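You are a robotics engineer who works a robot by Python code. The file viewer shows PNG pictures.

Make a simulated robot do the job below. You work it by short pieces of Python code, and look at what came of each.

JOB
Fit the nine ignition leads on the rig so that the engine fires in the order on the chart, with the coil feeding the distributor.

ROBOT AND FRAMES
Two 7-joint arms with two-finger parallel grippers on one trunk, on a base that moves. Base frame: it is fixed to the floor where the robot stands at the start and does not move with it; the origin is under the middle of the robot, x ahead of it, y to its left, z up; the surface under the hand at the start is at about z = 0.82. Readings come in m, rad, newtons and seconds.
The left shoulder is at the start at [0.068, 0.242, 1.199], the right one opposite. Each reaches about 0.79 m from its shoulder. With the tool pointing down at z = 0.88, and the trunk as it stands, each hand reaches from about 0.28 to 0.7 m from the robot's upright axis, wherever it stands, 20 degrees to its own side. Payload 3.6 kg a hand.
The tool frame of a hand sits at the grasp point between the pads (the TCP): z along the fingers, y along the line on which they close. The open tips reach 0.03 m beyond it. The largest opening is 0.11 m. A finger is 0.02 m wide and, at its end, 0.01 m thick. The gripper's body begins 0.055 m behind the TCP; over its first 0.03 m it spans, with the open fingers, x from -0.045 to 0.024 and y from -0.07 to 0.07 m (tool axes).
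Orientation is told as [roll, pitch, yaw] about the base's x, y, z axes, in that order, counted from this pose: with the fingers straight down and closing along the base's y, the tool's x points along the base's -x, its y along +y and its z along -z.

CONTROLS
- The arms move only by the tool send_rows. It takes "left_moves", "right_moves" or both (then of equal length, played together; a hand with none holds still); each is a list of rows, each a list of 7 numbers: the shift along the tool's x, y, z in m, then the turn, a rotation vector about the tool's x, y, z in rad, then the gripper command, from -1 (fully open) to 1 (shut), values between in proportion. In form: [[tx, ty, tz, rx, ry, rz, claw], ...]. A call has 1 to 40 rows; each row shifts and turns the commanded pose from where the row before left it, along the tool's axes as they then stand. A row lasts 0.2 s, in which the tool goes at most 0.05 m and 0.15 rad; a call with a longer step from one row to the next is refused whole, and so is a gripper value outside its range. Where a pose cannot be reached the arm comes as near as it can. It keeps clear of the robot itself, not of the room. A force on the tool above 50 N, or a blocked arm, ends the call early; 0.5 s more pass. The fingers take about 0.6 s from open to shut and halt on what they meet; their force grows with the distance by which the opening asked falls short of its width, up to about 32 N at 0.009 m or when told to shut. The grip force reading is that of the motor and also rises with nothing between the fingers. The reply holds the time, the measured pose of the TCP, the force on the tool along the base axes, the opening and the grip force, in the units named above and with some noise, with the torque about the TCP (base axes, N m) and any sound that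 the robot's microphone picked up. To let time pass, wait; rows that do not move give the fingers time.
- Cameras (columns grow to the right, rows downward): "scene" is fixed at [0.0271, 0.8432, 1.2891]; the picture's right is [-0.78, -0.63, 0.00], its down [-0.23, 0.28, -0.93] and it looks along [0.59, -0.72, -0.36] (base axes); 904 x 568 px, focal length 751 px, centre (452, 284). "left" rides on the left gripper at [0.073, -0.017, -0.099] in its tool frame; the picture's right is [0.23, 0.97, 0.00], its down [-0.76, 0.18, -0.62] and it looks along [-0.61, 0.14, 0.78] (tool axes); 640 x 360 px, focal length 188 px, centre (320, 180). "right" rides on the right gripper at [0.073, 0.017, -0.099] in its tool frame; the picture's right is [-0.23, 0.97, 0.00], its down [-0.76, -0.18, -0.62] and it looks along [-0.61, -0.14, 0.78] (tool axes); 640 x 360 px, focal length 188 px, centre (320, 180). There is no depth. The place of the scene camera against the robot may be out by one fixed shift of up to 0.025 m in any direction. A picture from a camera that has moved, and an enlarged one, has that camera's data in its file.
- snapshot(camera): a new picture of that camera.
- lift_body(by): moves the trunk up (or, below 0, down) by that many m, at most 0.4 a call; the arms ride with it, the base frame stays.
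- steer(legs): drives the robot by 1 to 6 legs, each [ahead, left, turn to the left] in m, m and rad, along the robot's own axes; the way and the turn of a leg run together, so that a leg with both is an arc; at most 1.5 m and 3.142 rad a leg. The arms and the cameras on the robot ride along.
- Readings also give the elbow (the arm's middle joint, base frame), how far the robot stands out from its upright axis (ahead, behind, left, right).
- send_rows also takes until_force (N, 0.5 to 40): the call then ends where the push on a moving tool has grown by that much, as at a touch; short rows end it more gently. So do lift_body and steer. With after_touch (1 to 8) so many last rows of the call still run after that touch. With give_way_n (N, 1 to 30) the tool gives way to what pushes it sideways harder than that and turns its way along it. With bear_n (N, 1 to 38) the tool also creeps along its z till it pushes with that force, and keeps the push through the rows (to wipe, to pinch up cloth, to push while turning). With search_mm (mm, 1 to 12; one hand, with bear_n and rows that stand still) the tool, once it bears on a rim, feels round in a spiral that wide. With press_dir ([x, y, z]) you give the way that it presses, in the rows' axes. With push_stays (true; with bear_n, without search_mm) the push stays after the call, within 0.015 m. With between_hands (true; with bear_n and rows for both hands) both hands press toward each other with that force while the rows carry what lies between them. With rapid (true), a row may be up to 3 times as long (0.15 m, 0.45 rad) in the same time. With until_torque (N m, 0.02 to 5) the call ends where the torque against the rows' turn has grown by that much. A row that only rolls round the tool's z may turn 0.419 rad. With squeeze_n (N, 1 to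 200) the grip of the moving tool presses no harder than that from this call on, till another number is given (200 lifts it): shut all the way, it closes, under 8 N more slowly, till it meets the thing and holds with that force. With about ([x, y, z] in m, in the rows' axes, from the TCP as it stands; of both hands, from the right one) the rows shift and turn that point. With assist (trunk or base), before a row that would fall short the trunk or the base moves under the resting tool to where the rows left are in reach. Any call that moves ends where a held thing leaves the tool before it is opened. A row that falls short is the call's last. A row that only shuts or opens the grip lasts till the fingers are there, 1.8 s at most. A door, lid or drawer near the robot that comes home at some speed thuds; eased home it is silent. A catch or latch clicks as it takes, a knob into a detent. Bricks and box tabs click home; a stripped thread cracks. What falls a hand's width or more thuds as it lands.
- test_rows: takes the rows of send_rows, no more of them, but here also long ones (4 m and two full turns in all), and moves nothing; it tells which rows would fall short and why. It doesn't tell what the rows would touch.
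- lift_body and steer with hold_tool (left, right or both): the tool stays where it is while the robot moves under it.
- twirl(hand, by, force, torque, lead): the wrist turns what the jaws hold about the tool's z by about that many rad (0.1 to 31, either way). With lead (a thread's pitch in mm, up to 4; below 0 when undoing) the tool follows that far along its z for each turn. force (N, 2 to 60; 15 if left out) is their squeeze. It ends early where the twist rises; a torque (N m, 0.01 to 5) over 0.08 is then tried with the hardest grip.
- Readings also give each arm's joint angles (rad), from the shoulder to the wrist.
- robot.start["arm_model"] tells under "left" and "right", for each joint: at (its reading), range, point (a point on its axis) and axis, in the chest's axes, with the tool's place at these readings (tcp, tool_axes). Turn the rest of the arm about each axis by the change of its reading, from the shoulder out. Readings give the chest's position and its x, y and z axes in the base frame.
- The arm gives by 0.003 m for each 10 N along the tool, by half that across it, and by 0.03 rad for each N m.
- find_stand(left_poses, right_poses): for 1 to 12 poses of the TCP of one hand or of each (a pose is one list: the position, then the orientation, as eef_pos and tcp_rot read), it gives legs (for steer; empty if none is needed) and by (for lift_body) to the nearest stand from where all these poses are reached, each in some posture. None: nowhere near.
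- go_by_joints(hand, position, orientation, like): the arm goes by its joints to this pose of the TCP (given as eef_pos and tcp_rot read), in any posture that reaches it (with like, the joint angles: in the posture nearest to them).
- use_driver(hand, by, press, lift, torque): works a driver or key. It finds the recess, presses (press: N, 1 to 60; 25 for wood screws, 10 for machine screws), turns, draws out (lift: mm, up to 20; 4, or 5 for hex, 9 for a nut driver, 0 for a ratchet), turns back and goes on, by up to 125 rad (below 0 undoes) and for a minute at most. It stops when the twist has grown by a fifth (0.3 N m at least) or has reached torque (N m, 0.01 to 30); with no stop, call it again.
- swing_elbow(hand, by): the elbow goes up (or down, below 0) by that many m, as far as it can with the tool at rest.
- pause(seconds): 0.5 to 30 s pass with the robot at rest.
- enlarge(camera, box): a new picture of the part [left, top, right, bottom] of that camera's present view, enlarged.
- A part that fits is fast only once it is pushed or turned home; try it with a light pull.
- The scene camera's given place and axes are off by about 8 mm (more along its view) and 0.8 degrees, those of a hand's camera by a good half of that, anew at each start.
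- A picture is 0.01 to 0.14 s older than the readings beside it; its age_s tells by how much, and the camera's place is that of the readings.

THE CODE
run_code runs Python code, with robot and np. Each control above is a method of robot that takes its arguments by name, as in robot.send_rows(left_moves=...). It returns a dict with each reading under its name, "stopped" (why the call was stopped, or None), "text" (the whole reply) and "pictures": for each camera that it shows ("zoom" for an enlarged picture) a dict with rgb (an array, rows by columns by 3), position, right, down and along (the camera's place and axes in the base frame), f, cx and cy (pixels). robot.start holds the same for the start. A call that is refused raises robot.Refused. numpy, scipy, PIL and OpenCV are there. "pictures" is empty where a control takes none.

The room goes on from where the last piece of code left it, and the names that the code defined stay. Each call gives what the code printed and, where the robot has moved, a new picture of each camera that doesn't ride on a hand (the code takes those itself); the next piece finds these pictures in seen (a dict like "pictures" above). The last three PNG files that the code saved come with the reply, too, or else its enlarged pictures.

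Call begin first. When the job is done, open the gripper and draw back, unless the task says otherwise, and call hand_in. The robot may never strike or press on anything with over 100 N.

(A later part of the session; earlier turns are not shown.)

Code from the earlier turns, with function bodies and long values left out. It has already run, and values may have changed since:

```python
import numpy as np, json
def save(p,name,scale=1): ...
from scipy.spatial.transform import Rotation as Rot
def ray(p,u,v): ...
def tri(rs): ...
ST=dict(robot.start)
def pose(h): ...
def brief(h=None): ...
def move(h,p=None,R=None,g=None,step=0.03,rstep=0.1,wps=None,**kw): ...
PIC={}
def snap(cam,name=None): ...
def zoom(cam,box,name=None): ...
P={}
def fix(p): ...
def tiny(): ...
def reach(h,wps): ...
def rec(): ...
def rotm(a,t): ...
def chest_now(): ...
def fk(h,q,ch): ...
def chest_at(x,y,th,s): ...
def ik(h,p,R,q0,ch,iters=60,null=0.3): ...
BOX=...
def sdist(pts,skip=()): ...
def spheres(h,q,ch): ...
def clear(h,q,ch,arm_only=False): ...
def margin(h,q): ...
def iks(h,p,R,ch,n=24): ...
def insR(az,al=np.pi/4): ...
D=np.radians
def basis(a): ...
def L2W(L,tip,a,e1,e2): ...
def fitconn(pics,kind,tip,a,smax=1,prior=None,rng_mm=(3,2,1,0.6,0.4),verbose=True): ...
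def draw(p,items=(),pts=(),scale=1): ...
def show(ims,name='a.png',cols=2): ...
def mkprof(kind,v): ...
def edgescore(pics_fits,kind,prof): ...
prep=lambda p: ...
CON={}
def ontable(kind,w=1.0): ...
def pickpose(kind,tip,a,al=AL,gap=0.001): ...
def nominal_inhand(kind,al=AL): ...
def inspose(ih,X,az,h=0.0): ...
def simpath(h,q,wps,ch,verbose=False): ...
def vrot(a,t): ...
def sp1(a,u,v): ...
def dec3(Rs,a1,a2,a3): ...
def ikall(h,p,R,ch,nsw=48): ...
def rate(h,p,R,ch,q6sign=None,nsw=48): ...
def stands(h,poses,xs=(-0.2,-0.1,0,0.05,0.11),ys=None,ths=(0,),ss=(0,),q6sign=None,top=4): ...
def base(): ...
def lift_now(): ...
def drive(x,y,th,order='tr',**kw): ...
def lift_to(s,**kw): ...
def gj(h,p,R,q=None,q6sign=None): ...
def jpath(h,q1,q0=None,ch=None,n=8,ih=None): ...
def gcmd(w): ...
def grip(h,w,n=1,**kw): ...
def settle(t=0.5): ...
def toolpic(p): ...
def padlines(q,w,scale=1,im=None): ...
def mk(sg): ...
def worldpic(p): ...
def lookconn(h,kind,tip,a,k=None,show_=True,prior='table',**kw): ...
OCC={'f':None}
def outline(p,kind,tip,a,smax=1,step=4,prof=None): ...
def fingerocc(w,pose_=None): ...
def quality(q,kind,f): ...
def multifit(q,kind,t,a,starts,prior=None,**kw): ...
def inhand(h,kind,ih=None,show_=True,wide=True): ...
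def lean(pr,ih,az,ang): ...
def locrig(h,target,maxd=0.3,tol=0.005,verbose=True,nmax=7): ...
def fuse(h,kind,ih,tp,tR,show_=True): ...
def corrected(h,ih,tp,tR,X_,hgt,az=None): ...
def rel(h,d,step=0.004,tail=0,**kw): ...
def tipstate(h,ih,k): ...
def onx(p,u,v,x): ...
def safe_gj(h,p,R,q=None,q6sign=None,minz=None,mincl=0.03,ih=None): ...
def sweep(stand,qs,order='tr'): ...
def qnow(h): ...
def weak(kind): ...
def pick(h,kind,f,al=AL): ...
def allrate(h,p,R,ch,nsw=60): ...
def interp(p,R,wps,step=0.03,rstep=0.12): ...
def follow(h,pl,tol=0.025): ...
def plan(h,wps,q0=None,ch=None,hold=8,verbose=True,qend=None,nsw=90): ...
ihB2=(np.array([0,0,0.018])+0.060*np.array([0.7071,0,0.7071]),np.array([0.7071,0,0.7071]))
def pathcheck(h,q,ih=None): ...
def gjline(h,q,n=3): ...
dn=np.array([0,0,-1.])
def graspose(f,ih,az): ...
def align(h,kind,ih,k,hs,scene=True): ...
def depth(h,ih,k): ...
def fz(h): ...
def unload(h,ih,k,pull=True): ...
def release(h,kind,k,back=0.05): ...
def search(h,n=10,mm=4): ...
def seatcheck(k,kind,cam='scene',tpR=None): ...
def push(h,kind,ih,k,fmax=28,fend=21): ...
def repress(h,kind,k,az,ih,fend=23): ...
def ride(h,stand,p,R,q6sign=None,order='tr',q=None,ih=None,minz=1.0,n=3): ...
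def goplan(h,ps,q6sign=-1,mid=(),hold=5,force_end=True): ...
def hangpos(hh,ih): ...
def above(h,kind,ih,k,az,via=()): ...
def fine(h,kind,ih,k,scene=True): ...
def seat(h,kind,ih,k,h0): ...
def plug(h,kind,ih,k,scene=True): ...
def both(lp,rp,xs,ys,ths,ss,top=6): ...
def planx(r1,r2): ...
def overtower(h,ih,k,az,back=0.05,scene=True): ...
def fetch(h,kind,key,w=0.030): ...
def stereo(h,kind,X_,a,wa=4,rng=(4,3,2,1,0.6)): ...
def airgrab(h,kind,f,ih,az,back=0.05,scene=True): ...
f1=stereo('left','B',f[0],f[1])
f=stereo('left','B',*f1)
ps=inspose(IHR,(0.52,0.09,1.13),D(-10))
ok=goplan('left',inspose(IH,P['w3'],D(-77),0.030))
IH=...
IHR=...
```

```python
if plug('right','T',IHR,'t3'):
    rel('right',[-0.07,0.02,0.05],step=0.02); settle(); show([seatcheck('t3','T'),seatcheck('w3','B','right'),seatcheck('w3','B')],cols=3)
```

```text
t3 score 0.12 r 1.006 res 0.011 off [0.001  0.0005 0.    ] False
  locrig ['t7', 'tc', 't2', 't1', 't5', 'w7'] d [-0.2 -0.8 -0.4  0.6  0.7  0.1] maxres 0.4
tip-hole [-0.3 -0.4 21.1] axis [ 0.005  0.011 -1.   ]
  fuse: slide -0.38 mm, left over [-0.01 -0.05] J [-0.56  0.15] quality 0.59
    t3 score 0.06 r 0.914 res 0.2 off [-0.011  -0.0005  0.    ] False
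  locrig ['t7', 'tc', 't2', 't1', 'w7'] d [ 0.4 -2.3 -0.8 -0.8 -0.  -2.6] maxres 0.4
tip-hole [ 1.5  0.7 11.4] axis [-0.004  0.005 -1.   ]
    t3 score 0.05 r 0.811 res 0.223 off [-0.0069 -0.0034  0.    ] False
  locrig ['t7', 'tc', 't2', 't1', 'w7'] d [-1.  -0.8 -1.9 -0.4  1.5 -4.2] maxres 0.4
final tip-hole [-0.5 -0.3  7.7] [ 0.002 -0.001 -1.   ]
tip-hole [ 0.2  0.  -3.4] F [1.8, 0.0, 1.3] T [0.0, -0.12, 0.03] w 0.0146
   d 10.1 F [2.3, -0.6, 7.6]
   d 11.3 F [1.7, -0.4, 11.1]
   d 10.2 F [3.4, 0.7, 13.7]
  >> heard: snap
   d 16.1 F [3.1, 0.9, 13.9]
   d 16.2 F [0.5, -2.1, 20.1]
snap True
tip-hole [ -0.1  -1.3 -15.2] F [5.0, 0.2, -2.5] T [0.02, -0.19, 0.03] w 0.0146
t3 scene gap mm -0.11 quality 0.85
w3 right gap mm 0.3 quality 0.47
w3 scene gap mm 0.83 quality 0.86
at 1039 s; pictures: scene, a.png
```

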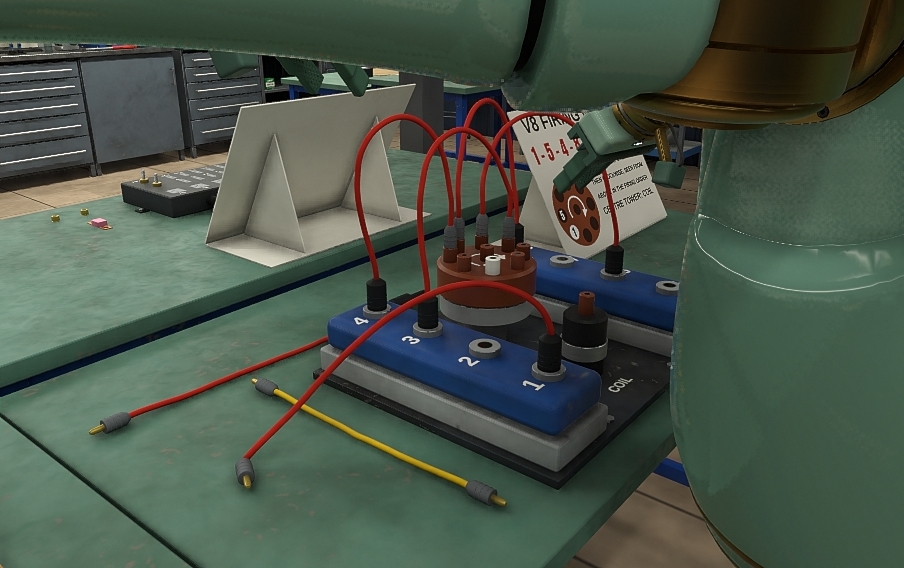

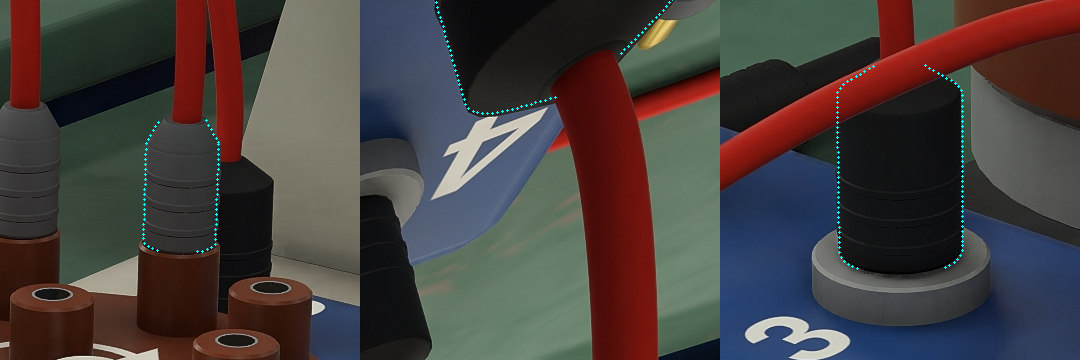

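```python
BOX['A3']=((0.555,0.01,0.8),(0.60,0.25,1.17))
rel('right',[-0.05,0.0,0.08],step=0.03); brief()
pp,Rp=pickpose('T',*CON['bT'])
stands('left',[(pp,Rp),(pp+[0,-0.05,0.2],Rp)],xs=(0.09,0.11),ys=(0.15,0.2,0.25,0.29),ths=(-15,-25,-35,-45),ss=(0.02,-0.02),q6sign=-1,top=5)
tiny()
```

```text
left t 1040.5 p [0.5536 0.373  1.2258] rpy [-0.018 -0.825 -1.331] F [-0.8, 0.0, 0.5] w 0.0409 gf 0.0 q [1.731, 1.077, -1.497, 1.92, 2.206, -1.066, -0.042] stop None
right t 1040.5 p [0.4105 0.0533 1.1672] rpy [-0.02  -0.785 -0.197] F [0.4, 0.0, 0.1] w 0.0236 gf 0.0 q [2.089, 0.763, -2.019, 2.471, 1.367, -1.641, 2.307] stop None
0.49 (0.11, 0.25, -35, 0.02) (array([ 1.3,  1. , -1.8,  1.1,  1.7, -1.9, -0. ]), 0.77, 0.07) (array([ 2. ,  1. , -2.2,  1.4,  2.3, -2.5,  0.3]), 0.39, 0.052)
0.46 (0.11, 0.29, -25, 0.02) (array([ 1.4,  0.5, -1.8,  0.7,  1.7, -2. , -0.1]), 0.55, 0.058) (array([ 1.8,  0.6, -2. ,  1.1,  2.3, -2.5,  0.2]), 0.38, 0.047)
0.45 (0.09, 0.25, -35, 0.02) (array([ 1.3,  0.9, -1.7,  1. ,  1.7, -1.9, -0.1]), 0.76, 0.061) (array([ 1.9,  1. , -2.1,  1.3,  2.2, -2.5,  0.2]), 0.41, 0.046)
0.45 (0.09, 0.29, -35, 0.02) (array([ 1.3,  0.8, -1.8,  0.9,  1.7, -2. , -0.1]), 0.71, 0.068) (array([ 1.9,  0.9, -2. ,  1.2,  2.3, -2.5,  0.3]), 0.36, 0.049)
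0.44 (0.11, 0.25, -25, 0.02) (array([ 1.3,  0.6, -1.8,  0.8,  1.7, -1.9, -0.2]), 0.63, 0.056) (array([ 1.9,  0.7, -2. ,  1.2,  2.2, -2.4,  0.2]), 0.43, 0.044)
at 1040 s; pictures: scene, z.png
```

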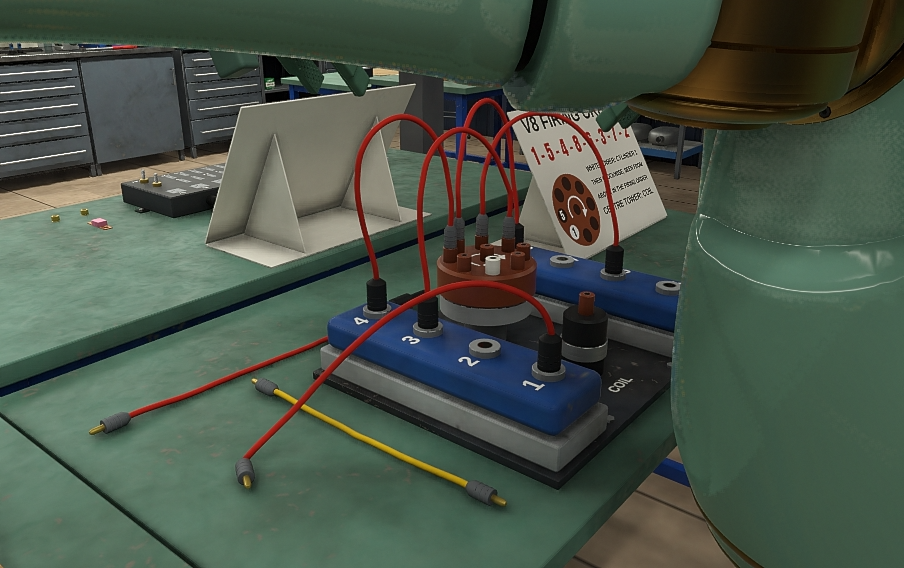

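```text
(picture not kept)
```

```python
lift_to(0.2)
def relpose(x,y,z,az):
    b=base(); Rz_=rotm([0,0,1],b[2]); return np.r_[b[:2],0]+Rz_@np.array([x,y,z]),insR(b[2]+D(az))
goplan('right',relpose(0.50,-0.38,1.40,20))
st=(0.108,0.25,-35)
ch=chest_at(st[0],st[1],D(st[2]),0.2); r_=rate('left',pp+[0,0.0,0.30],Rp,ch,-1); print(r_); print(pathcheck('left',r_[1])); jpath('left',r_[1],n=6); print(sweep(st,{'left':r_[1],'right':qnow('right')}),sweep(st,{'left':r_[1],'right':qnow('right')},'rt'))
print(sweep(st,{'left':qnow('left'),'right':qnow('right')}))
tiny()
```

```text
lift 0.2 None
plan cost 3.5 min margin 0.11 clear (0.17, 'A6b') end [ 1.1   1.15 -0.47  1.84  1.93 -1.76  0.71] 0.68
followed in 2 steps
(0.84, array([ 1.5392,  1.0076, -1.9002,  1.1711,  1.926 , -2.2199,  0.0126]), 0.64, 0.131, array([0.5691, 0.5263, 1.3812]))
(1.111, (0.159, 'scam'), 0.488)
   [0.553 0.375 1.324] z [ 0.16 -0.72 -0.68] (0.159, 'scam')
   [0.58  0.421 1.263] z [ 0.15 -0.52 -0.84] (0.159, 'scam')
   [0.597 0.482 1.209] z [ 0.12 -0.29 -0.95] (0.16, 'scam')
   [0.604 0.553 1.169] z [ 0.05 -0.04 -1.  ] (0.16, 'scam')
   [0.602 0.631 1.144] z [-0.04  0.22 -0.97] (0.16, 'scam')
   [0.592 0.711 1.138] z [-0.14  0.46 -0.88] (0.16, 'scam')
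   [0.576 0.788 1.152] z [-0.26  0.66 -0.71] (0.16, 'scam')
{'left': (0.106, 'A4'), 'right': (0.26, 'A6b')} {'left': (0.103, 'A4'), 'right': (0.267, 'A6b')}
{'left': (0.117, 'A4'), 'right': (0.26, 'A6b')}
at 1045 s; pictures: scene, z.png
```

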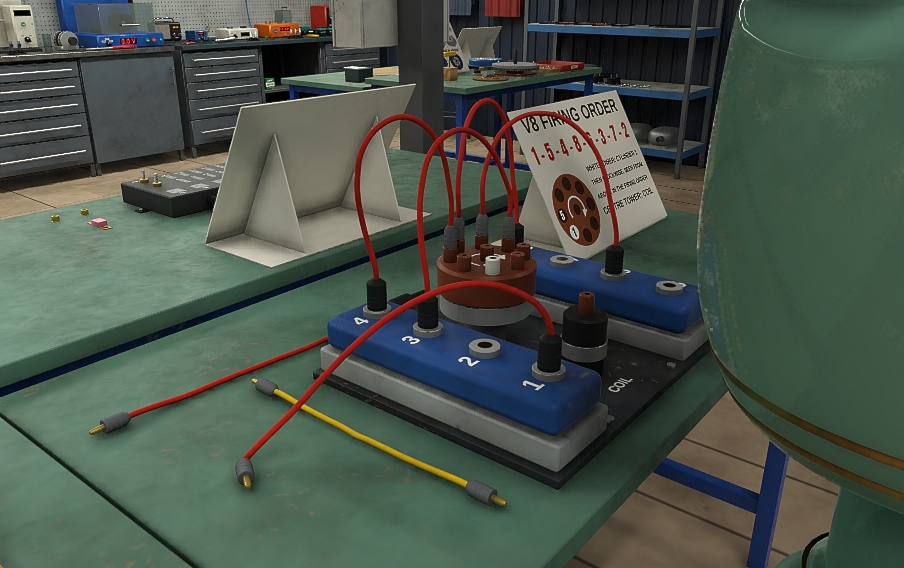

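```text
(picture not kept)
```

```python
IH=None
if ride('left',st,pp+[0,0,0.30],Rp,-1,q=r_[1],order='rt'):
    lift_to(0.02); print(clear('left',qnow('left'),chest_now()),clear('right',qnow('right'),chest_now()))
    if goplan('left',(pp+[0,0,0.06],Rp),hold=3): IH=fetch('left','T','bT',0.032)
brief('left')
```

```text
sweep {'left': (0.103, 'A4'), 'right': (0.267, 'A6b')} path (1.111, (0.159, 'scam'), 0.488)
base [ 0.1124  0.2514 -0.6   ] None
lift 0.02 None
(0.081, 'A4') (0.264, 'A6b')
plan cost 0.3 min margin 0.46 clear (0.078, 'A4') end [ 1.4   1.05 -1.71  1.24  1.79 -2.17  0.05] 0.7
followed in 1 steps
(array([ 1.2245,  0.9548, -1.627 ,  1.0764,  1.6466, -2.0083, -0.0424]), 0.0001, 0.69, (0.063, 'arch1'))
T tip [0.7868 0.5415 0.8287] axis [ 0.005  1.    -0.001] n 124 inl 0.94 med 0.089
T tip [0.7871 0.5424 0.8288] axis [ 0.01   1.    -0.013] n 119 inl 0.97 med 0.006
  >> stopped in row 6 (left hand): the force on the tool changed by as much as was asked; the commanded pose now lies on the row's line, as far along as the tool got
corner z 0.8192 F [-0.5, 0.8, 1.1]
width 0.0146
T tip [0.0179 0.0004 0.0473] axis [0.715 0.016 0.699] n 66 inl 1.0 med 0.01
  quality 0.97
  in-hand angle 45.7 grasp pt [-0.0049 -0.0001  0.0249]
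left t 1065.1 p [0.7867 0.4969 0.8642] rpy [-0.003  0.782 -1.577] F [0.2, -0.2, 0.2] w 0.0146 gf 32.3 q [1.271, 0.984, -1.662, 1.119, 1.686, -2.032, -0.024] stop None
at 1065 s; pictures: scene, a.png
```

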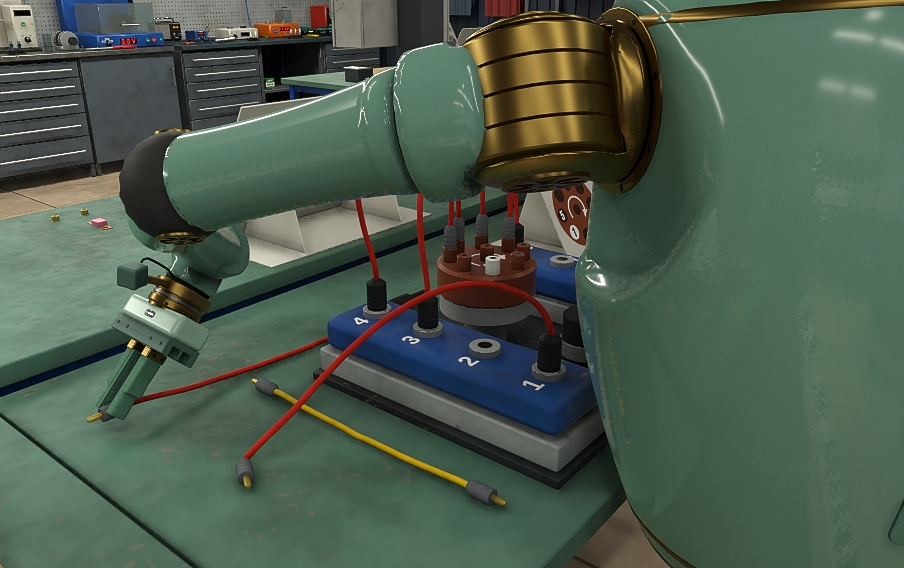

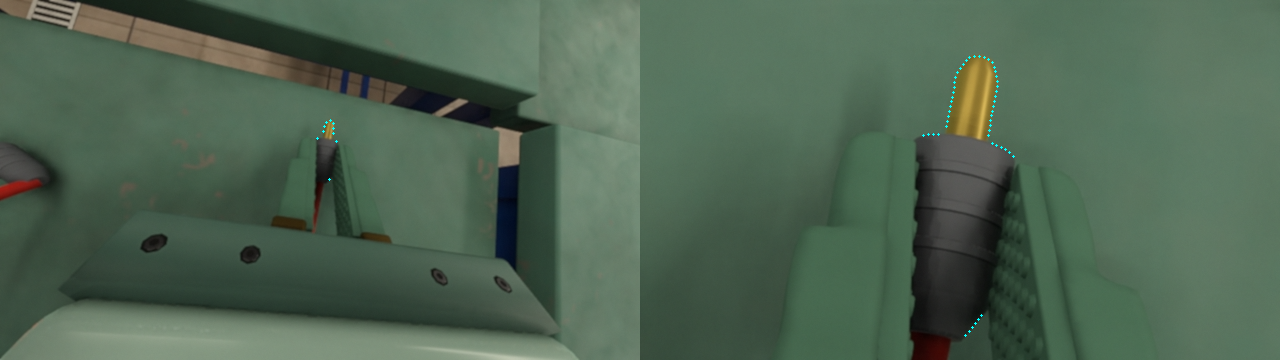

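```python
p0,Rc=pose('left')
wps=[(p0+[0.02,0.0,0.08],Rc),(p0+[0.03,0.0,0.16],Rc)]
if reach('left',wps): move('left',wps=wps,step=0.02)
lift_to(0.33); brief('left')
tg=lean(inspose(IH,(0.78,0.42,1.63),D(-30)),IH,D(-90),D(12))
mid=(np.array([0.81,0.46,1.48]),Rot.from_rotvec(Rot.from_matrix(tg[1]@Rc.T).as_rotvec()*0.5).as_matrix()@Rc)
if goplan('left',tg,mid=[mid]):
    brief('left'); st=(-0.02,-0.03,0)
    print(sweep(st,{'left':qnow('left'),'right':qnow('right')},'tr'))
print('t7',[rate('left',*inspose(IH,P['t7'],D(az),-0.016),chest_at(-0.02,-0.03,0,0.1),-1)[::2] for az in(-10,-25)],'w7',rate('right',*inspose(ihB2,P['w7'],D(85),-0.04),chest_at(-0.02,-0.03,0,0.1),-1)[:4])
tiny()
```

```text
lift 0.33 None
left t 1072.0 p [0.8184 0.497  1.3331] rpy [-0.003  0.782 -1.579] F [0.5, -0.6, -0.1] w 0.0146 gf 32.2 q [1.358, 0.899, -1.374, 0.922, 1.782, -2.524, -0.07] stop None
plan cost 0.8 min margin 0.47 clear (0.223, 'A4') end [ 2.15  1.21 -1.31  1.49  2.12 -2.2   0.97] 0.66
followed in 2 steps
left t 1077.0 p [0.7626 0.4221 1.6774] rpy [ 0.213 -0.679 -0.673] F [0.6, -0.3, -1.2] w 0.0146 gf 31.6 q [2.162, 1.218, -1.33, 1.492, 2.129, -2.19, 0.955] stop None
{'left': (0.316, 'scam'), 'right': (0.46, 'A6b')}
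t7 [(0.78, 0.66, array([0.3143, 0.3178, 1.2434])), (0.7, 0.68, array([0.3015, 0.3471, 1.2422]))] w7 (0.84, array([ 1.106 ,  0.3189, -1.2242,  0.8601,  2.1743, -1.1871, -0.9578]), 0.66, 0.109)
at 1077 s; pictures: scene, z.png
```

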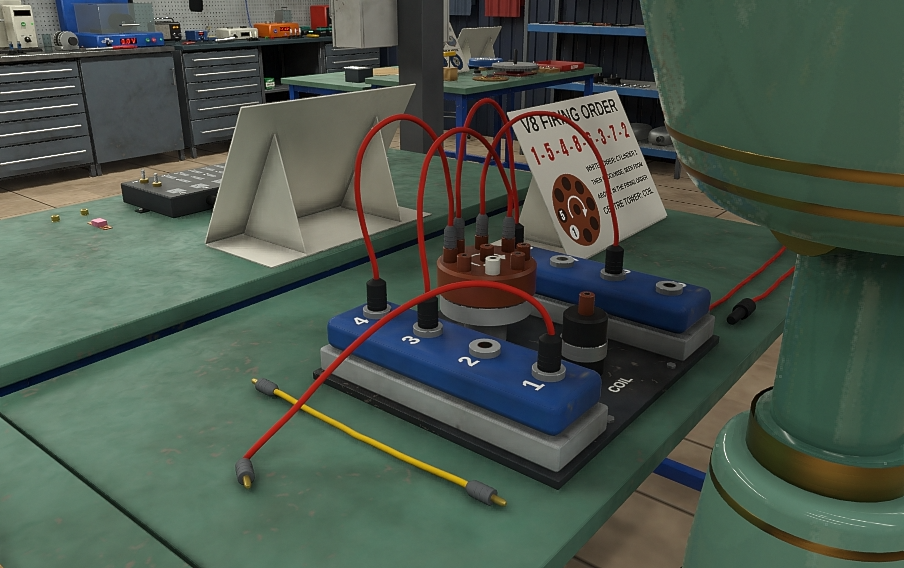

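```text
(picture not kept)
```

```python
drive(0.0,-0.05,0,order='tr'); brief()
tg=lean(inspose(IH,(0.50,-0.06,1.61),D(-15)),IH,D(-100),D(12))
if goplan('left',tg) and goplan('right',inspose(ihB2,(0.53,-0.31,1.25),D(85))):
    settle(3); lift_to(0.10); grip('right',0.056); settle(30); brief(); print(hangpos('left',IH))
    pr=worldpic(snap('right')); S=fix(snap('scene')); save(pr,'a.png',1.5)
```

```text
base [-0.0103 -0.0549 -0.009 ] None
left t 1085.4 p [0.4367 0.4472 1.6779] rpy [ 0.215 -0.677 -0.074] F [-0.2, -0.8, -0.2] w 0.0146 gf 32.1 q [2.164, 1.215, -1.333, 1.491, 2.128, -2.194, 0.965] stop None
right t 1085.4 p [ 0.4836 -0.4441  1.5351] rpy [-0.004 -0.782  0.338] F [-0.3, -1.0, 0.0] w 0.0236 gf 0.0 q [1.26, 1.21, -0.71, 1.798, 1.937, -1.642, 0.66] stop None
plan cost 0.3 min margin 0.6 clear (0.339, 'scam') end [ 2.22  0.2  -1.56  1.49  2.01 -1.81  1.54] 0.6
followed in 2 steps
plan cost 1.1 min margin 0.58 clear (0.312, 'A8') end [ 0.91  0.53 -0.36  1.12  2.17 -2.13 -0.5 ] 0.69
followed in 2 steps
lift 0.1 None
left t 1131.7 p [ 0.4773 -0.0641  1.4262] rpy [ 0.266 -0.76  -0.452] F [0.6, 0.7, -1.0] w 0.0146 gf 31.9 q [2.365, 0.22, -1.625, 1.573, 2.059, -1.758, 1.583] stop None
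right t 1131.7 p [ 0.5289 -0.3242  1.0928] rpy [ 0.007 -0.784  1.479] F [-0.2, -0.3, 0.2] w 0.0554 gf 0.0 q [0.96, 0.695, -0.569, 1.257, 2.274, -1.92, -0.555] stop None
[ 0.4994 -0.0606  1.3808]
at 1133 s; pictures: scene, a.png
```

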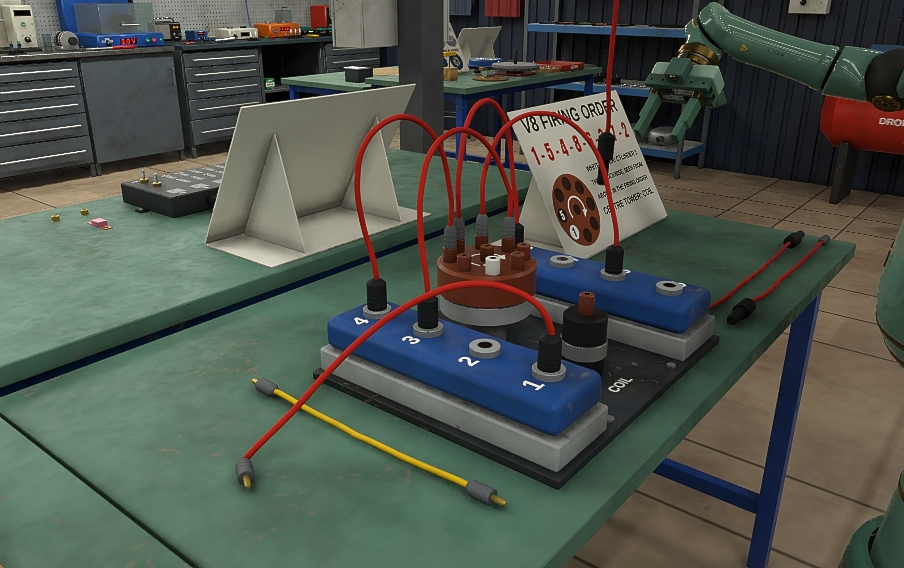

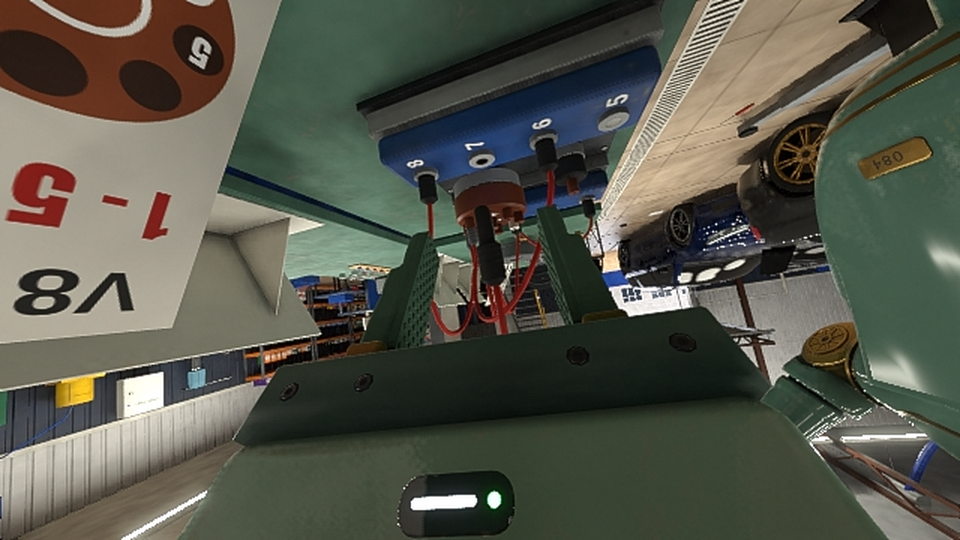

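```python
X_,e=tri([ray(S,602,184),ray(pr,482/1.5,207/1.5)]); print(X_,e)
def mono(h,kind,X_,a,rng=(4,3,2,1,0.6),wa=4):
    OCC['f']=fingerocc(ST[h+'_width'],pose(h))
    try: f=lookconn(h,kind,X_,a,prior=lambda t,a_: (a_-a)*wa,rng_mm=rng); print('  quality',round(quality(PIC['last'],kind,f),2))
    finally: OCC['f']=None
    return f
f1=mono('right','B',X_,dn); settle(0.6); f=mono('right','B',*f1); IHR=None
if np.linalg.norm(f[0]-f1[0])<0.004 and np.linalg.norm(f[0]-X_)<0.012 and np.linalg.norm(f[1]-dn)<0.12: IHR=airgrab('right','B',f,ihB2,D(85),scene=False)
brief()
```

```text
[ 0.5547 -0.1789  1.0122] [0.0011, 0.0011]
B tip [ 0.5549 -0.18    1.0126] axis [ 0.017  0.023 -1.   ] n 148 inl 0.86 med 0.059
  quality 1.0
B tip [ 0.5549 -0.18    1.0126] axis [ 0.018  0.027 -0.999] n 148 inl 0.92 med 0.037
  quality 1.0
B tip [ 0.5562 -0.1782  1.0131] axis [ 0.021  0.028 -0.999] n 148 inl 0.89 med 0.014
width 0.0227
B tip [0.0406 0.0005 0.061 ] axis [0.71  0.003 0.704] n 96 inl 0.9 med 0.007
  quality 0.98
  in-hand angle 45.2 grasp pt [-0.0005  0.0003  0.0201]
left t 1151.0 p [ 0.4773 -0.064   1.4262] rpy [ 0.266 -0.76  -0.452] F [0.7, 0.1, 0.4] w 0.0146 gf 32.2 q [2.365, 0.22, -1.625, 1.573, 2.059, -1.758, 1.583] stop None
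right t 1151.0 p [ 0.553  -0.1945  1.0832] rpy [-0.033 -0.819  1.508] F [0.4, 1.6, -0.4] w 0.0227 gf 31.9 q [0.984, 0.452, -0.641, 1.267, 2.03, -1.723, -0.506] stop None
at 1152 s; pictures: scene, a.png
```

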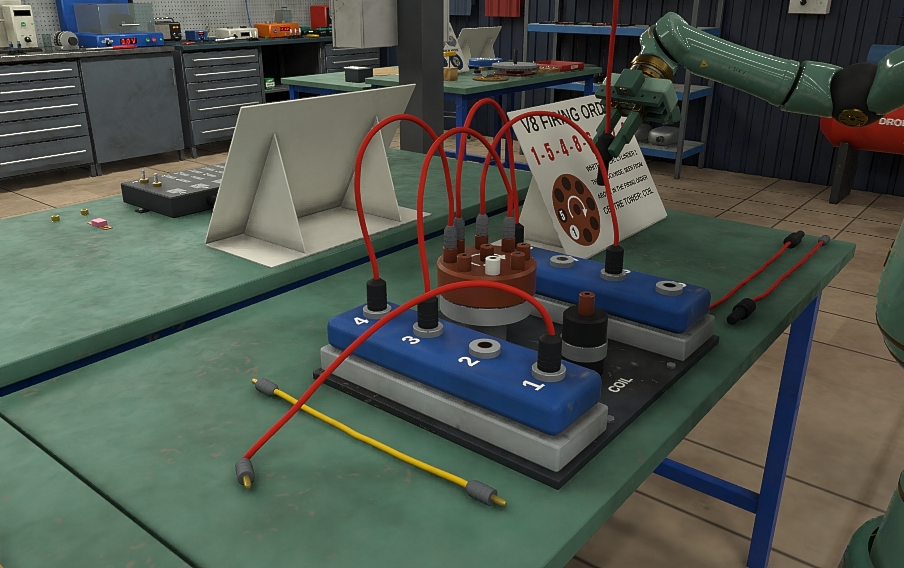

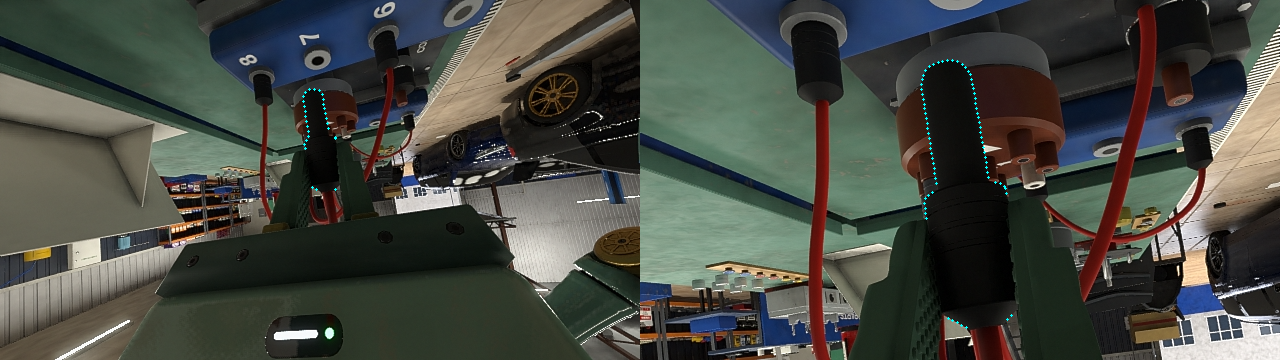

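```python
w_=[lean(inspose(IH,(0.50,0.02,1.30),D(-15)),IH,D(-75),D(15))]
if reach('left',w_): move('left',wps=w_,step=0.02)
w2=[inspose(IHR,(0.56,-0.13,0.98),D(85))]
if reach('right',w2): move('right',wps=w2,step=0.015)
w_=[lean(inspose(IH,(0.50,0.035,1.16),D(-15)),IH,D(-75),D(15))]
if reach('left',w_): move('left',wps=w_,step=0.02)
print(clear('left',qnow('left'),chest_now()))
if above('right','B',IHR,'w7',D(85)) and plug('right','B',IHR,'w7'):
    rel('right',[0,-0.06,0.04],step=0.02); settle(); show([seatcheck('w7','B','right'),seatcheck('w7','B')])
```

```text
(0.076, 'A6b')
    w7 score 0.75 r 1.013 res 0.008 off [0.0001 0.0015 0.    ] True
  locrig ['w7', 't2'] d [ 0.1 -0.9 -0.5  0.6  0.8 -2. ] maxres 0.1
tip-hole [-1.8 -0.4 28.1] axis [-0.003  0.002 -1.   ]
  fuse: slide 0.88 mm, left over [0.25 0.24] J [-0.62  0.66] quality 0.84
    w7 score 0.74 r 1.006 res 0.009 off [0.0011 0.0027 0.    ] True
  locrig ['w7'] d [-0.6 -0.8 -1.3 -0.3  0.2  0. ] maxres 0.0
tip-hole [-0.2 -0.4 14.2] axis [ 0.002 -0.002 -1.   ]
    w7 score 0.72 r 1.018 res 0.007 off [-0.0004  0.0019  0.    ] True
  locrig ['w7'] d [ 0.6 -0.7 -0.8 -0.3 -0.2 -0. ] maxres 0.0
final tip-hole [ 0.6  0.1 10. ] [ 0.002 -0.002 -1.   ]
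tip-hole [-0.1 -0.2 -6.7] F [1.4, -0.2, 1.0] T [0.07, -0.06, -0.01] w 0.0227
   d 13.6 F [0.5, 1.4, 3.2]
   d 21.0 F [-0.5, -0.6, 3.3]
   d 25.9 F [1.2, -0.7, 9.8]
   d 33.9 F [1.3, -0.7, 10.1]
   d 36.2 F [0.1, -0.9, 9.6]
  >> heard: snap
   d 38.5 F [-1.7, -0.4, 10.9]
   d 38.4 F [-0.3, -1.3, 15.0]
   d 38.5 F [-3.9, -0.8, 21.8]
snap True
tip-hole [ -0.   -0.3 -39.8] F [-2.4, -1.2, -6.5] T [-0.07, 0.06, 0.02] w 0.0227
w7 right gap mm 2.55 quality 0.96
w7 scene gap mm 0.29 quality 1.0
at 1199 s; pictures: scene, a.png
```

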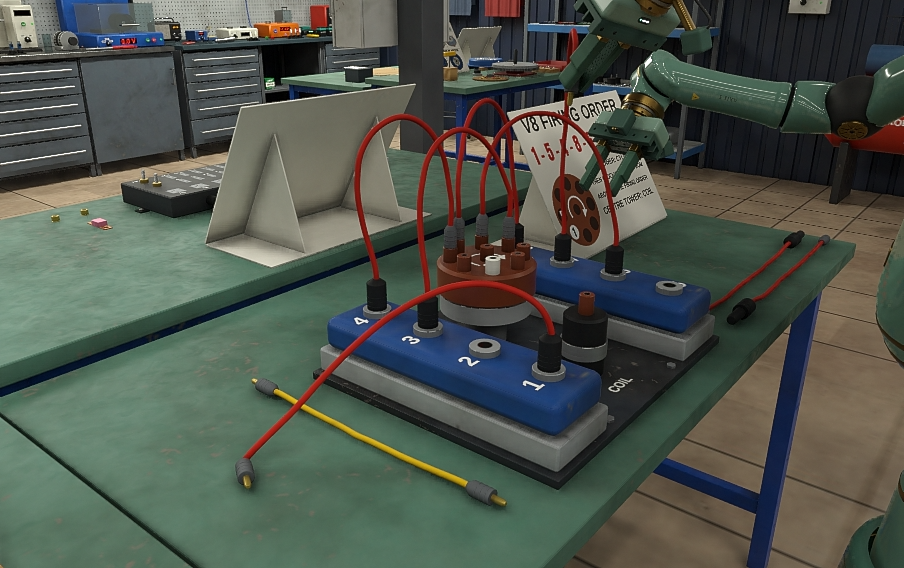

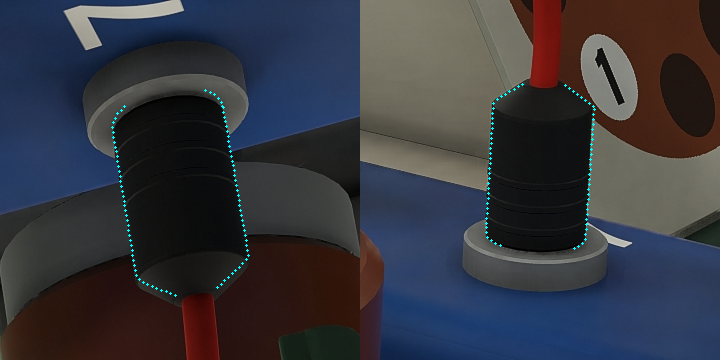

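```python
rel('right',[-0.05,-0.08,0.08],step=0.03)
IH=overtower('left',IH,'t7',D(-20),back=0.04); brief('left')
```

```text
(array([ 1.3741,  0.6235, -1.7957,  1.789 ,  0.7303, -1.0135,  1.5967]), 0.0, 0.42, (0.056, 'A6b'))
T tip [0.0185 0.0001 0.0461] axis [0.722 0.013 0.692] n 65 inl 0.97 med 0.008
  quality 0.99
  in-hand angle 46.2 grasp pt [-0.0046 -0.0003  0.024 ]
    t7 score 0.39 r 0.987 res 0.012 off [-0.0004  0.0002  0.    ] True
  locrig ['t7', 't2', 'tc', 't1'] d [-0.2 -0.   0.4 -0.9  0.8  0.1] maxres 0.3
tip-hole [-1.2  1.2 24.7]
  fuse: slide 0.1 mm, left over [0.02 0.07] J [-0.65  0.18] quality 0.52
left t 1205.2 p [0.5346 0.0436 1.0396] rpy [-0.028 -0.795 -0.326] F [-0.7, 2.0, 1.0] w 0.0146 gf 32.2 q [1.532, 0.637, -1.869, 1.859, 0.84, -1.03, 1.634] stop None
at 1205 s; pictures: scene, a.png
```

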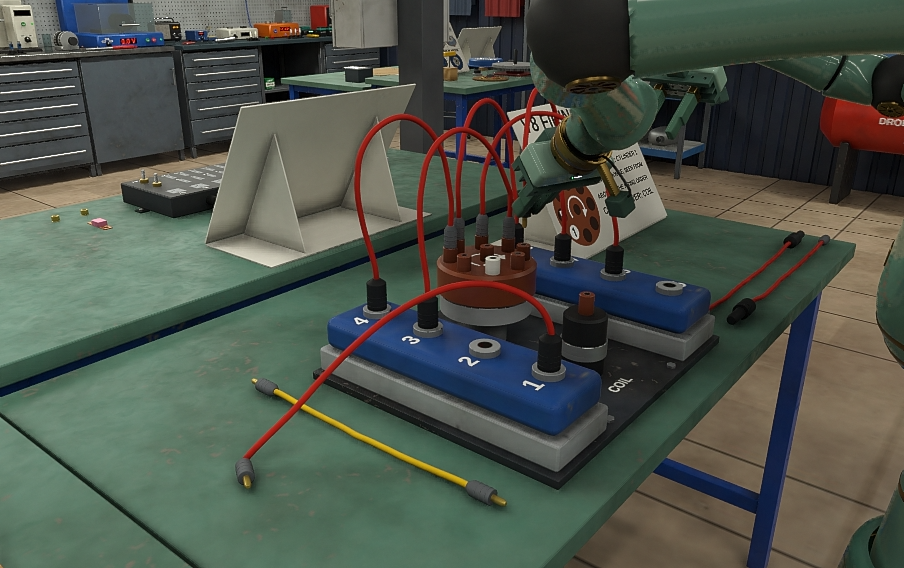

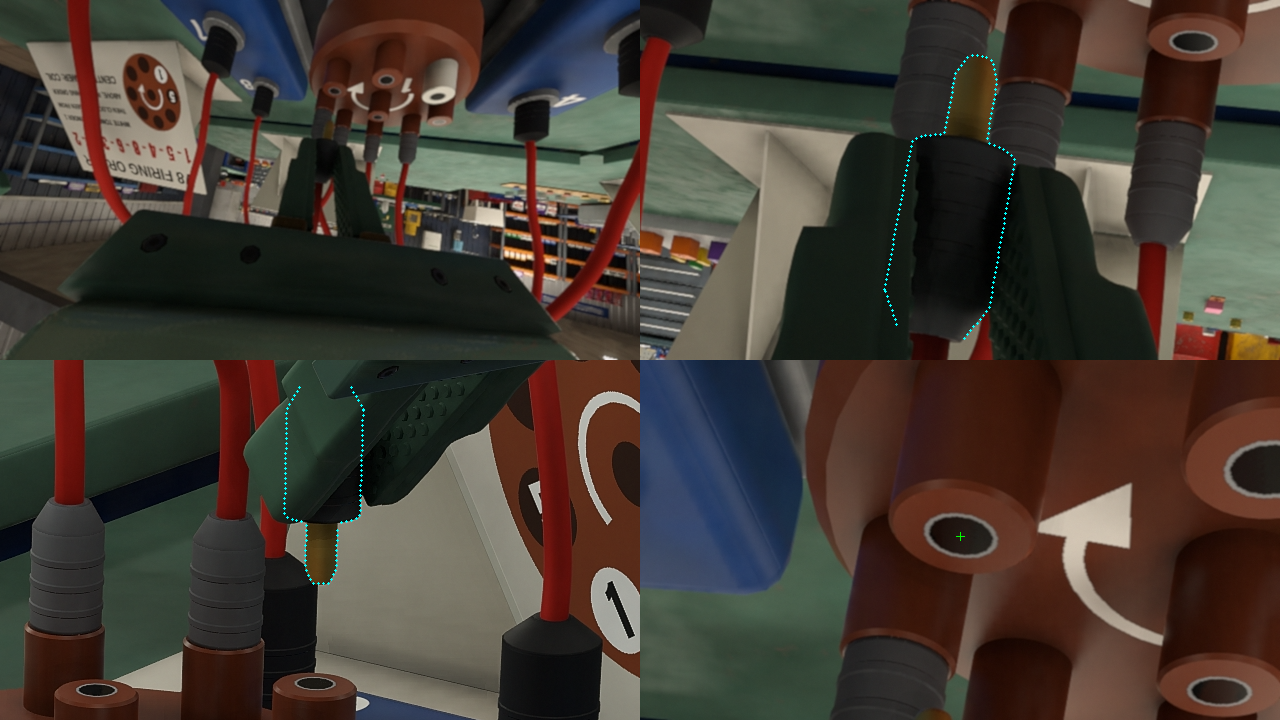

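```python
if plug('left','T',IH,'t7'):
    rel('left',[-0.06,0.02,0.06],step=0.02); settle(); show([seatcheck('t7','T')])
```

```text
t7 score 0.39 r 0.987 res 0.012 off [-0.0004  0.0002  0.    ] True
  locrig ['t7', 't2', 'tc', 't1'] d [-0.2 -0.   0.4 -0.9  0.8  0.1] maxres 0.3
tip-hole [-1.2  1.2 24.7] axis [-0.014 -0.004 -1.   ]
  fuse: slide 0.09 mm, left over [0.02 0.08] J [-0.65  0.18] quality 0.52
    t7 score 0.17 r 1.006 res 0.01 off [-0.0026  0.0008  0.    ] True
  locrig ['t7', 't2', 'tc', 't1'] d [ 1.1 -0.4  0.8 -0.4  1.5  0.3] maxres 0.4
tip-hole [-1.2  1.2 11. ] axis [ 0.005 -0.    -1.   ]
    t7 score 0.1 r 1.003 res 0.175 off [ 0.0098 -0.0036  0.    ] False
  locrig ['t2', 'tc'] d [-0.1 -0.2 -0.3 -0.1  0.2 -0.7] maxres 0.1
final tip-hole [ 0.8 -0.6  6.4] [-0.002  0.    -1.   ]
tip-hole [-1.1 -1.4 -4.1] F [-0.5, -2.4, 0.6] T [-0.14, -0.01, -0.07] w 0.0146
   d 6.7 F [-1.5, -2.5, 4.2]
   d 8.7 F [-0.8, -3.2, 3.1]
   d 10.6 F [-1.5, -2.1, 5.5]
   d 10.8 F [-1.5, -0.2, 9.9]
   d 11.4 F [-1.4, -0.8, 12.3]
  >> heard: snap
   d 16.0 F [-2.4, -1.0, 12.2]
   d 16.0 F [-1.8, 0.8, 18.7]
snap True
tip-hole [ -1.2   0.4 -15.7] F [-1.9, -0.9, -3.9] T [-0.03, 0.13, 0.0] w 0.0146
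t7 scene gap mm -0.1 quality 0.98
at 1225 s; pictures: scene, a.png
```

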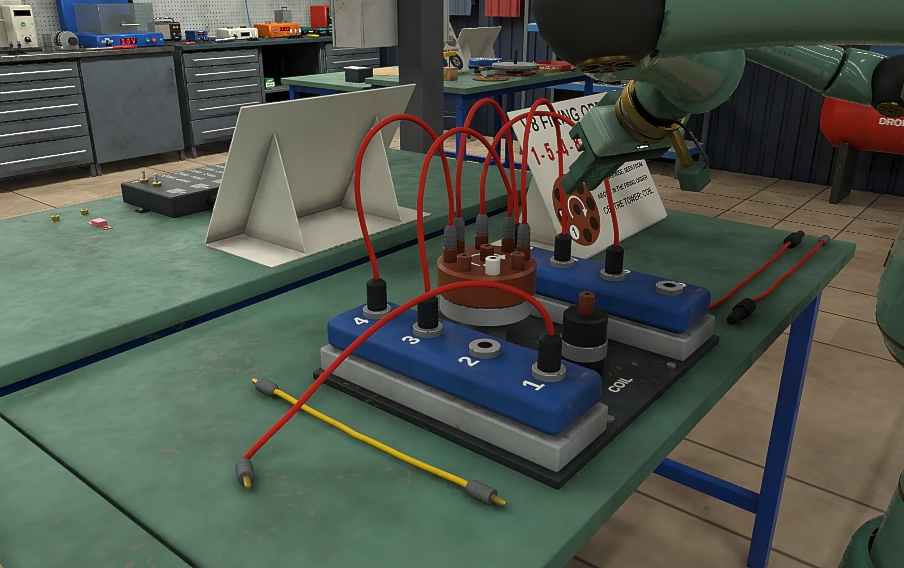

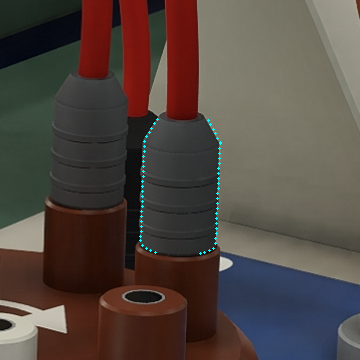

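```python
BOX['A7']=((0.535,-0.10,0.8),(0.58,0.045,1.20))
tq=toolpic(snap('right'))
for uv in[(311,587),(1028,521),(372,488),(938,408)]:
    o,d=ray(tq,uv[0]/2,uv[1]/2); print(uv,o+d*(0.024-o[0])/d[0],o+d*(-0.055-o[2])/d[2])
z=fix(zoom('scene',[500,390,650,500])); save(z,'a.png')
z2=fix(zoom('scene',[240,300,390,410])); save(z2,'b.png')
```

```text
(311, 587) [ 0.024  -0.0527 -0.0756] [-0.0213 -0.1111 -0.055 ]
(1028, 521) [ 0.024   0.0535 -0.0762] [-0.024   0.0853 -0.055 ]
(372, 488) [ 0.024  -0.0531 -0.0569] [ 0.0217 -0.0561 -0.055 ]
(938, 408) [ 0.024   0.054  -0.0571] [ 0.0213  0.0558 -0.055 ]
at 1225 s; pictures: a.png, b.png
```

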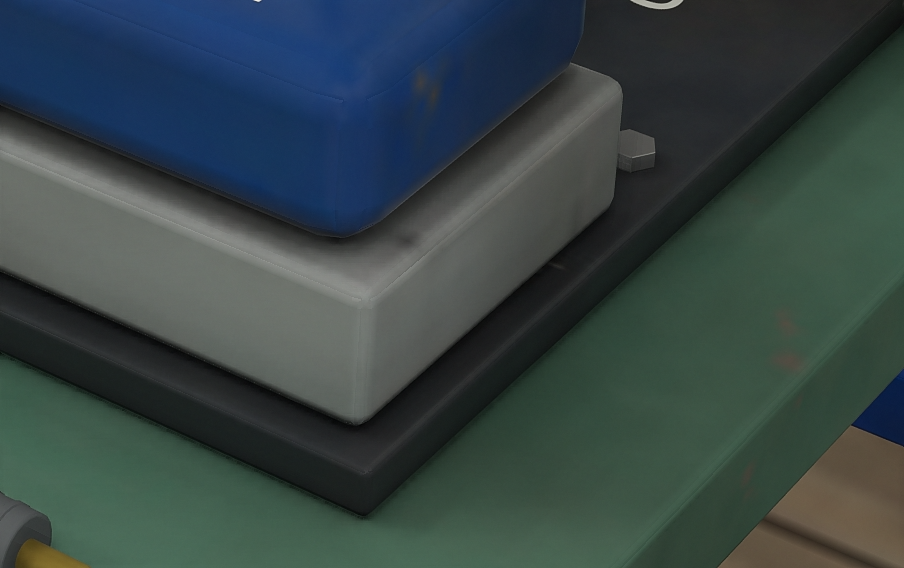

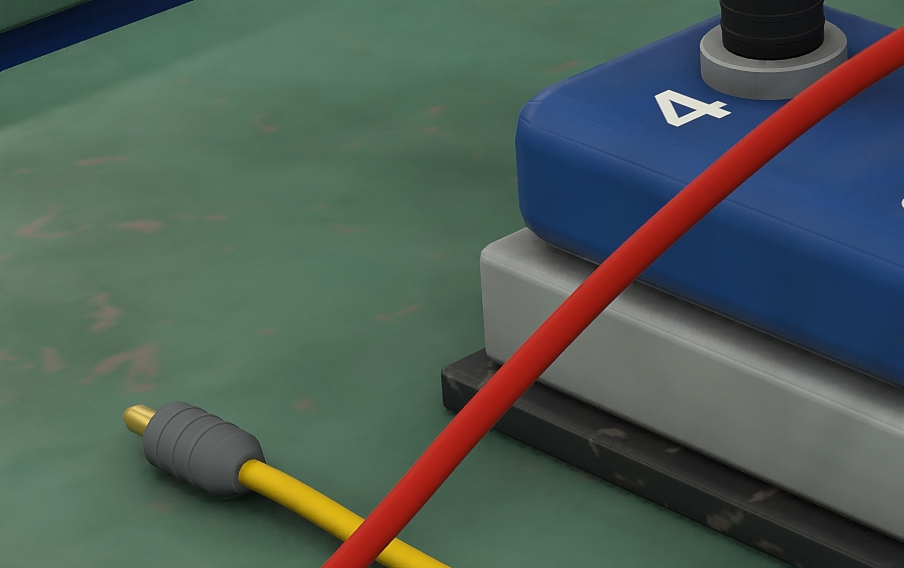

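```python
print(CON)
print(BOX)
print(P)
p=snap('scene'); save(p,'s.png',1.5)
```

```text
{'aB': (array([0.9252, 0.3965, 0.8323]), array([ 0.9998,  0.0193, -0.0003])), 'bT': (array([0.7874, 0.5417, 0.828 ]), array([ 0.0084,  1.    , -0.0002])), 'cT': (array([0.8419, 0.3484, 0.828 ]), array([ 0.0272,  0.9996, -0.0002])), 'dT': (array([0.9088, 0.2075, 0.828 ]), array([ 0.0258,  0.9997, -0.0002])), 'y1': (array([0.7474, 0.351 , 0.828 ]), array([ 0.9999,  0.0104, -0.0003])), 'bB': (array([ 0.7622, -0.0013,  0.8323]), array([-0.0459, -0.9989, -0.    ])), 'cB': (array([ 0.8221, -0.1956,  0.8325]), array([ 0., -1.,  0.])), 'dB': (array([ 0.8876, -0.3344,  0.8325]), array([ 0., -1.,  0.])), 'gT': (array([ 0.3898, -0.19  ,  0.8285]), array([-0.0039,  1.    , -0.0001])), 'fT': (array([ 0.5133, -0.1846,  0.8285]), array([ 0.0236,  0.9997, -0.    ])), 'eT': (array([ 0.5927, -0.2127,  0.8285]), array([-0.0103,  0.9999, -0.    ])), 'hB': (array([ 0.3452, -0.2164,  0.8324]), array([-0.0032,  1.    ,  0.    ]))}
{'table': ((0.3, -0.79, 0.78), (1.6, 1.6, 0.82)), 'plate': ((0.335, -0.15, 0.8), (0.705, 0.29, 0.835)), 'vl': ((0.345, 0.18, 0.8), (0.7, 0.27, 0.915)), 'vr': ((0.345, -0.13, 0.8), (0.7, -0.04, 0.915)), 'dist': ((0.525, 0.005, 0.8), (0.655, 0.135, 0.97)), 'coil': ((0.405, 0.04, 0.8), (0.465, 0.1, 0.94)), 'och': ((1.07, -0.41, 0.8), (1.29, 0.07, 1.1)), 'arch1': ((0.37, 0.2, 0.8), (0.48, 0.42, 1.04)), 'ltab': ((0.3, 0.72, 0.8), (1.5, 1.6, 0.92)), 'lch': ((0.8, 0.85, 0.8), (1.3, 1.6, 1.12)), 'scam': ((-0.03, 0.79, 1.2), (0.08, 0.9, 1.35)), 'A8': ((0.62, -0.1, 0.8), (0.67, 0.085, 1.19)), 'A6a': ((0.55, -0.04, 0.8), (0.635, 0.045, 1.17)), 'A6b': ((0.465, -0.1, 0.8), (0.56, -0.01, 1.17)), 'ch0': ((np.float64(0.66), -0.71, 0.8), (np.float64(0.87), -0.28, np.float64(0.85))), 'ch1': ((np.float64(0.6771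), -0.71, 0.8), (np.float64(0.864), -0.28, np.float64(0.88))), 'ch2': ((np.float64(0.6942), -0.71, 0.8), (np.float64(0.858), -0.28, np.float64(0.91))), 'ch3': ((np.float64(0.7113), -0.71, 0.8), (np.float64(0.852), -0.28, np.float64(0.9400000000000001))), 'ch4': ((np.float64(0.7284), -0.71, 0.8), (np.float64(0.846), -0.28, np.float64(0.9700000000000001))), 'ch5': ((np.float64(0.7455), -0.71, 0.8), (np.float64(0.84), -0.28, np.float64(1.0))), 'ch6': ((np.float64(0.7626000000000001), -0.71, 0.8), (np.float64(0.834), -0.28, np.float64(1.03))), 'ch7': ((np.float64(0.7797000000000002), -0.71, 0.8), (np.float64(0.828), -0.28, np.float64(1.0600000000000003))), 'ch8': ((np.float64(0.7968000000000001), -0.71, 0.8), (np.float64(0.822), -0.28, np.float64(1.09))), 'ch9': ((np.float64(0.8139000000000002), -0.71, 0.8), (np.float64(0.816), -0.28, 1.095)), 'A4': ((0.635, 0.09, 0.8), (0.675, 0.28, 1.19)), 'A3': ((0.555, 0.01, 0.8), (0.6, 0.25, 1.17)), 'A7': ((0.535, -0.1, 0.8), (0.58, 0.045, 1.2))}
{'t1': array([0.5538, 0.1055, 0.9698]), 't5': array([0.5891, 0.1203, 0.9698]), 't4': array([0.6245, 0.1058, 0.9698]), 't8': array([0.6393, 0.0705, 0.9698]), 't6': array([0.6248, 0.0351, 0.9698]), 't3': array([0.5895, 0.0203, 0.9698]), 't7': array([0.5541, 0.0348, 0.9698]), 't2': array([0.5393, 0.0701, 0.9698]), 'tc': array([0.5893, 0.0703, 0.9698]), 'coil': array([0.4343, 0.0696, 0.9398]), 'w5': array([ 0.3925, -0.0856,  0.9148]), 'w6': array([ 0.4775, -0.0852,  0.9148]), 'w7': array([ 0.5625, -0.0848,  0.9148]), 'w8': array([ 0.6475, -0.0844,  0.9148]), 'w2': array([0.4761, 0.2248, 0.9148]), 'w3': array([0.5611, 0.2252, 0.9148]), 'w4': array([0.6461, 0.2256, 0.9148]), 'w1': array([0.3911, 0.2244, 0.9148])}
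at 1225 s; pictures: s.png
```

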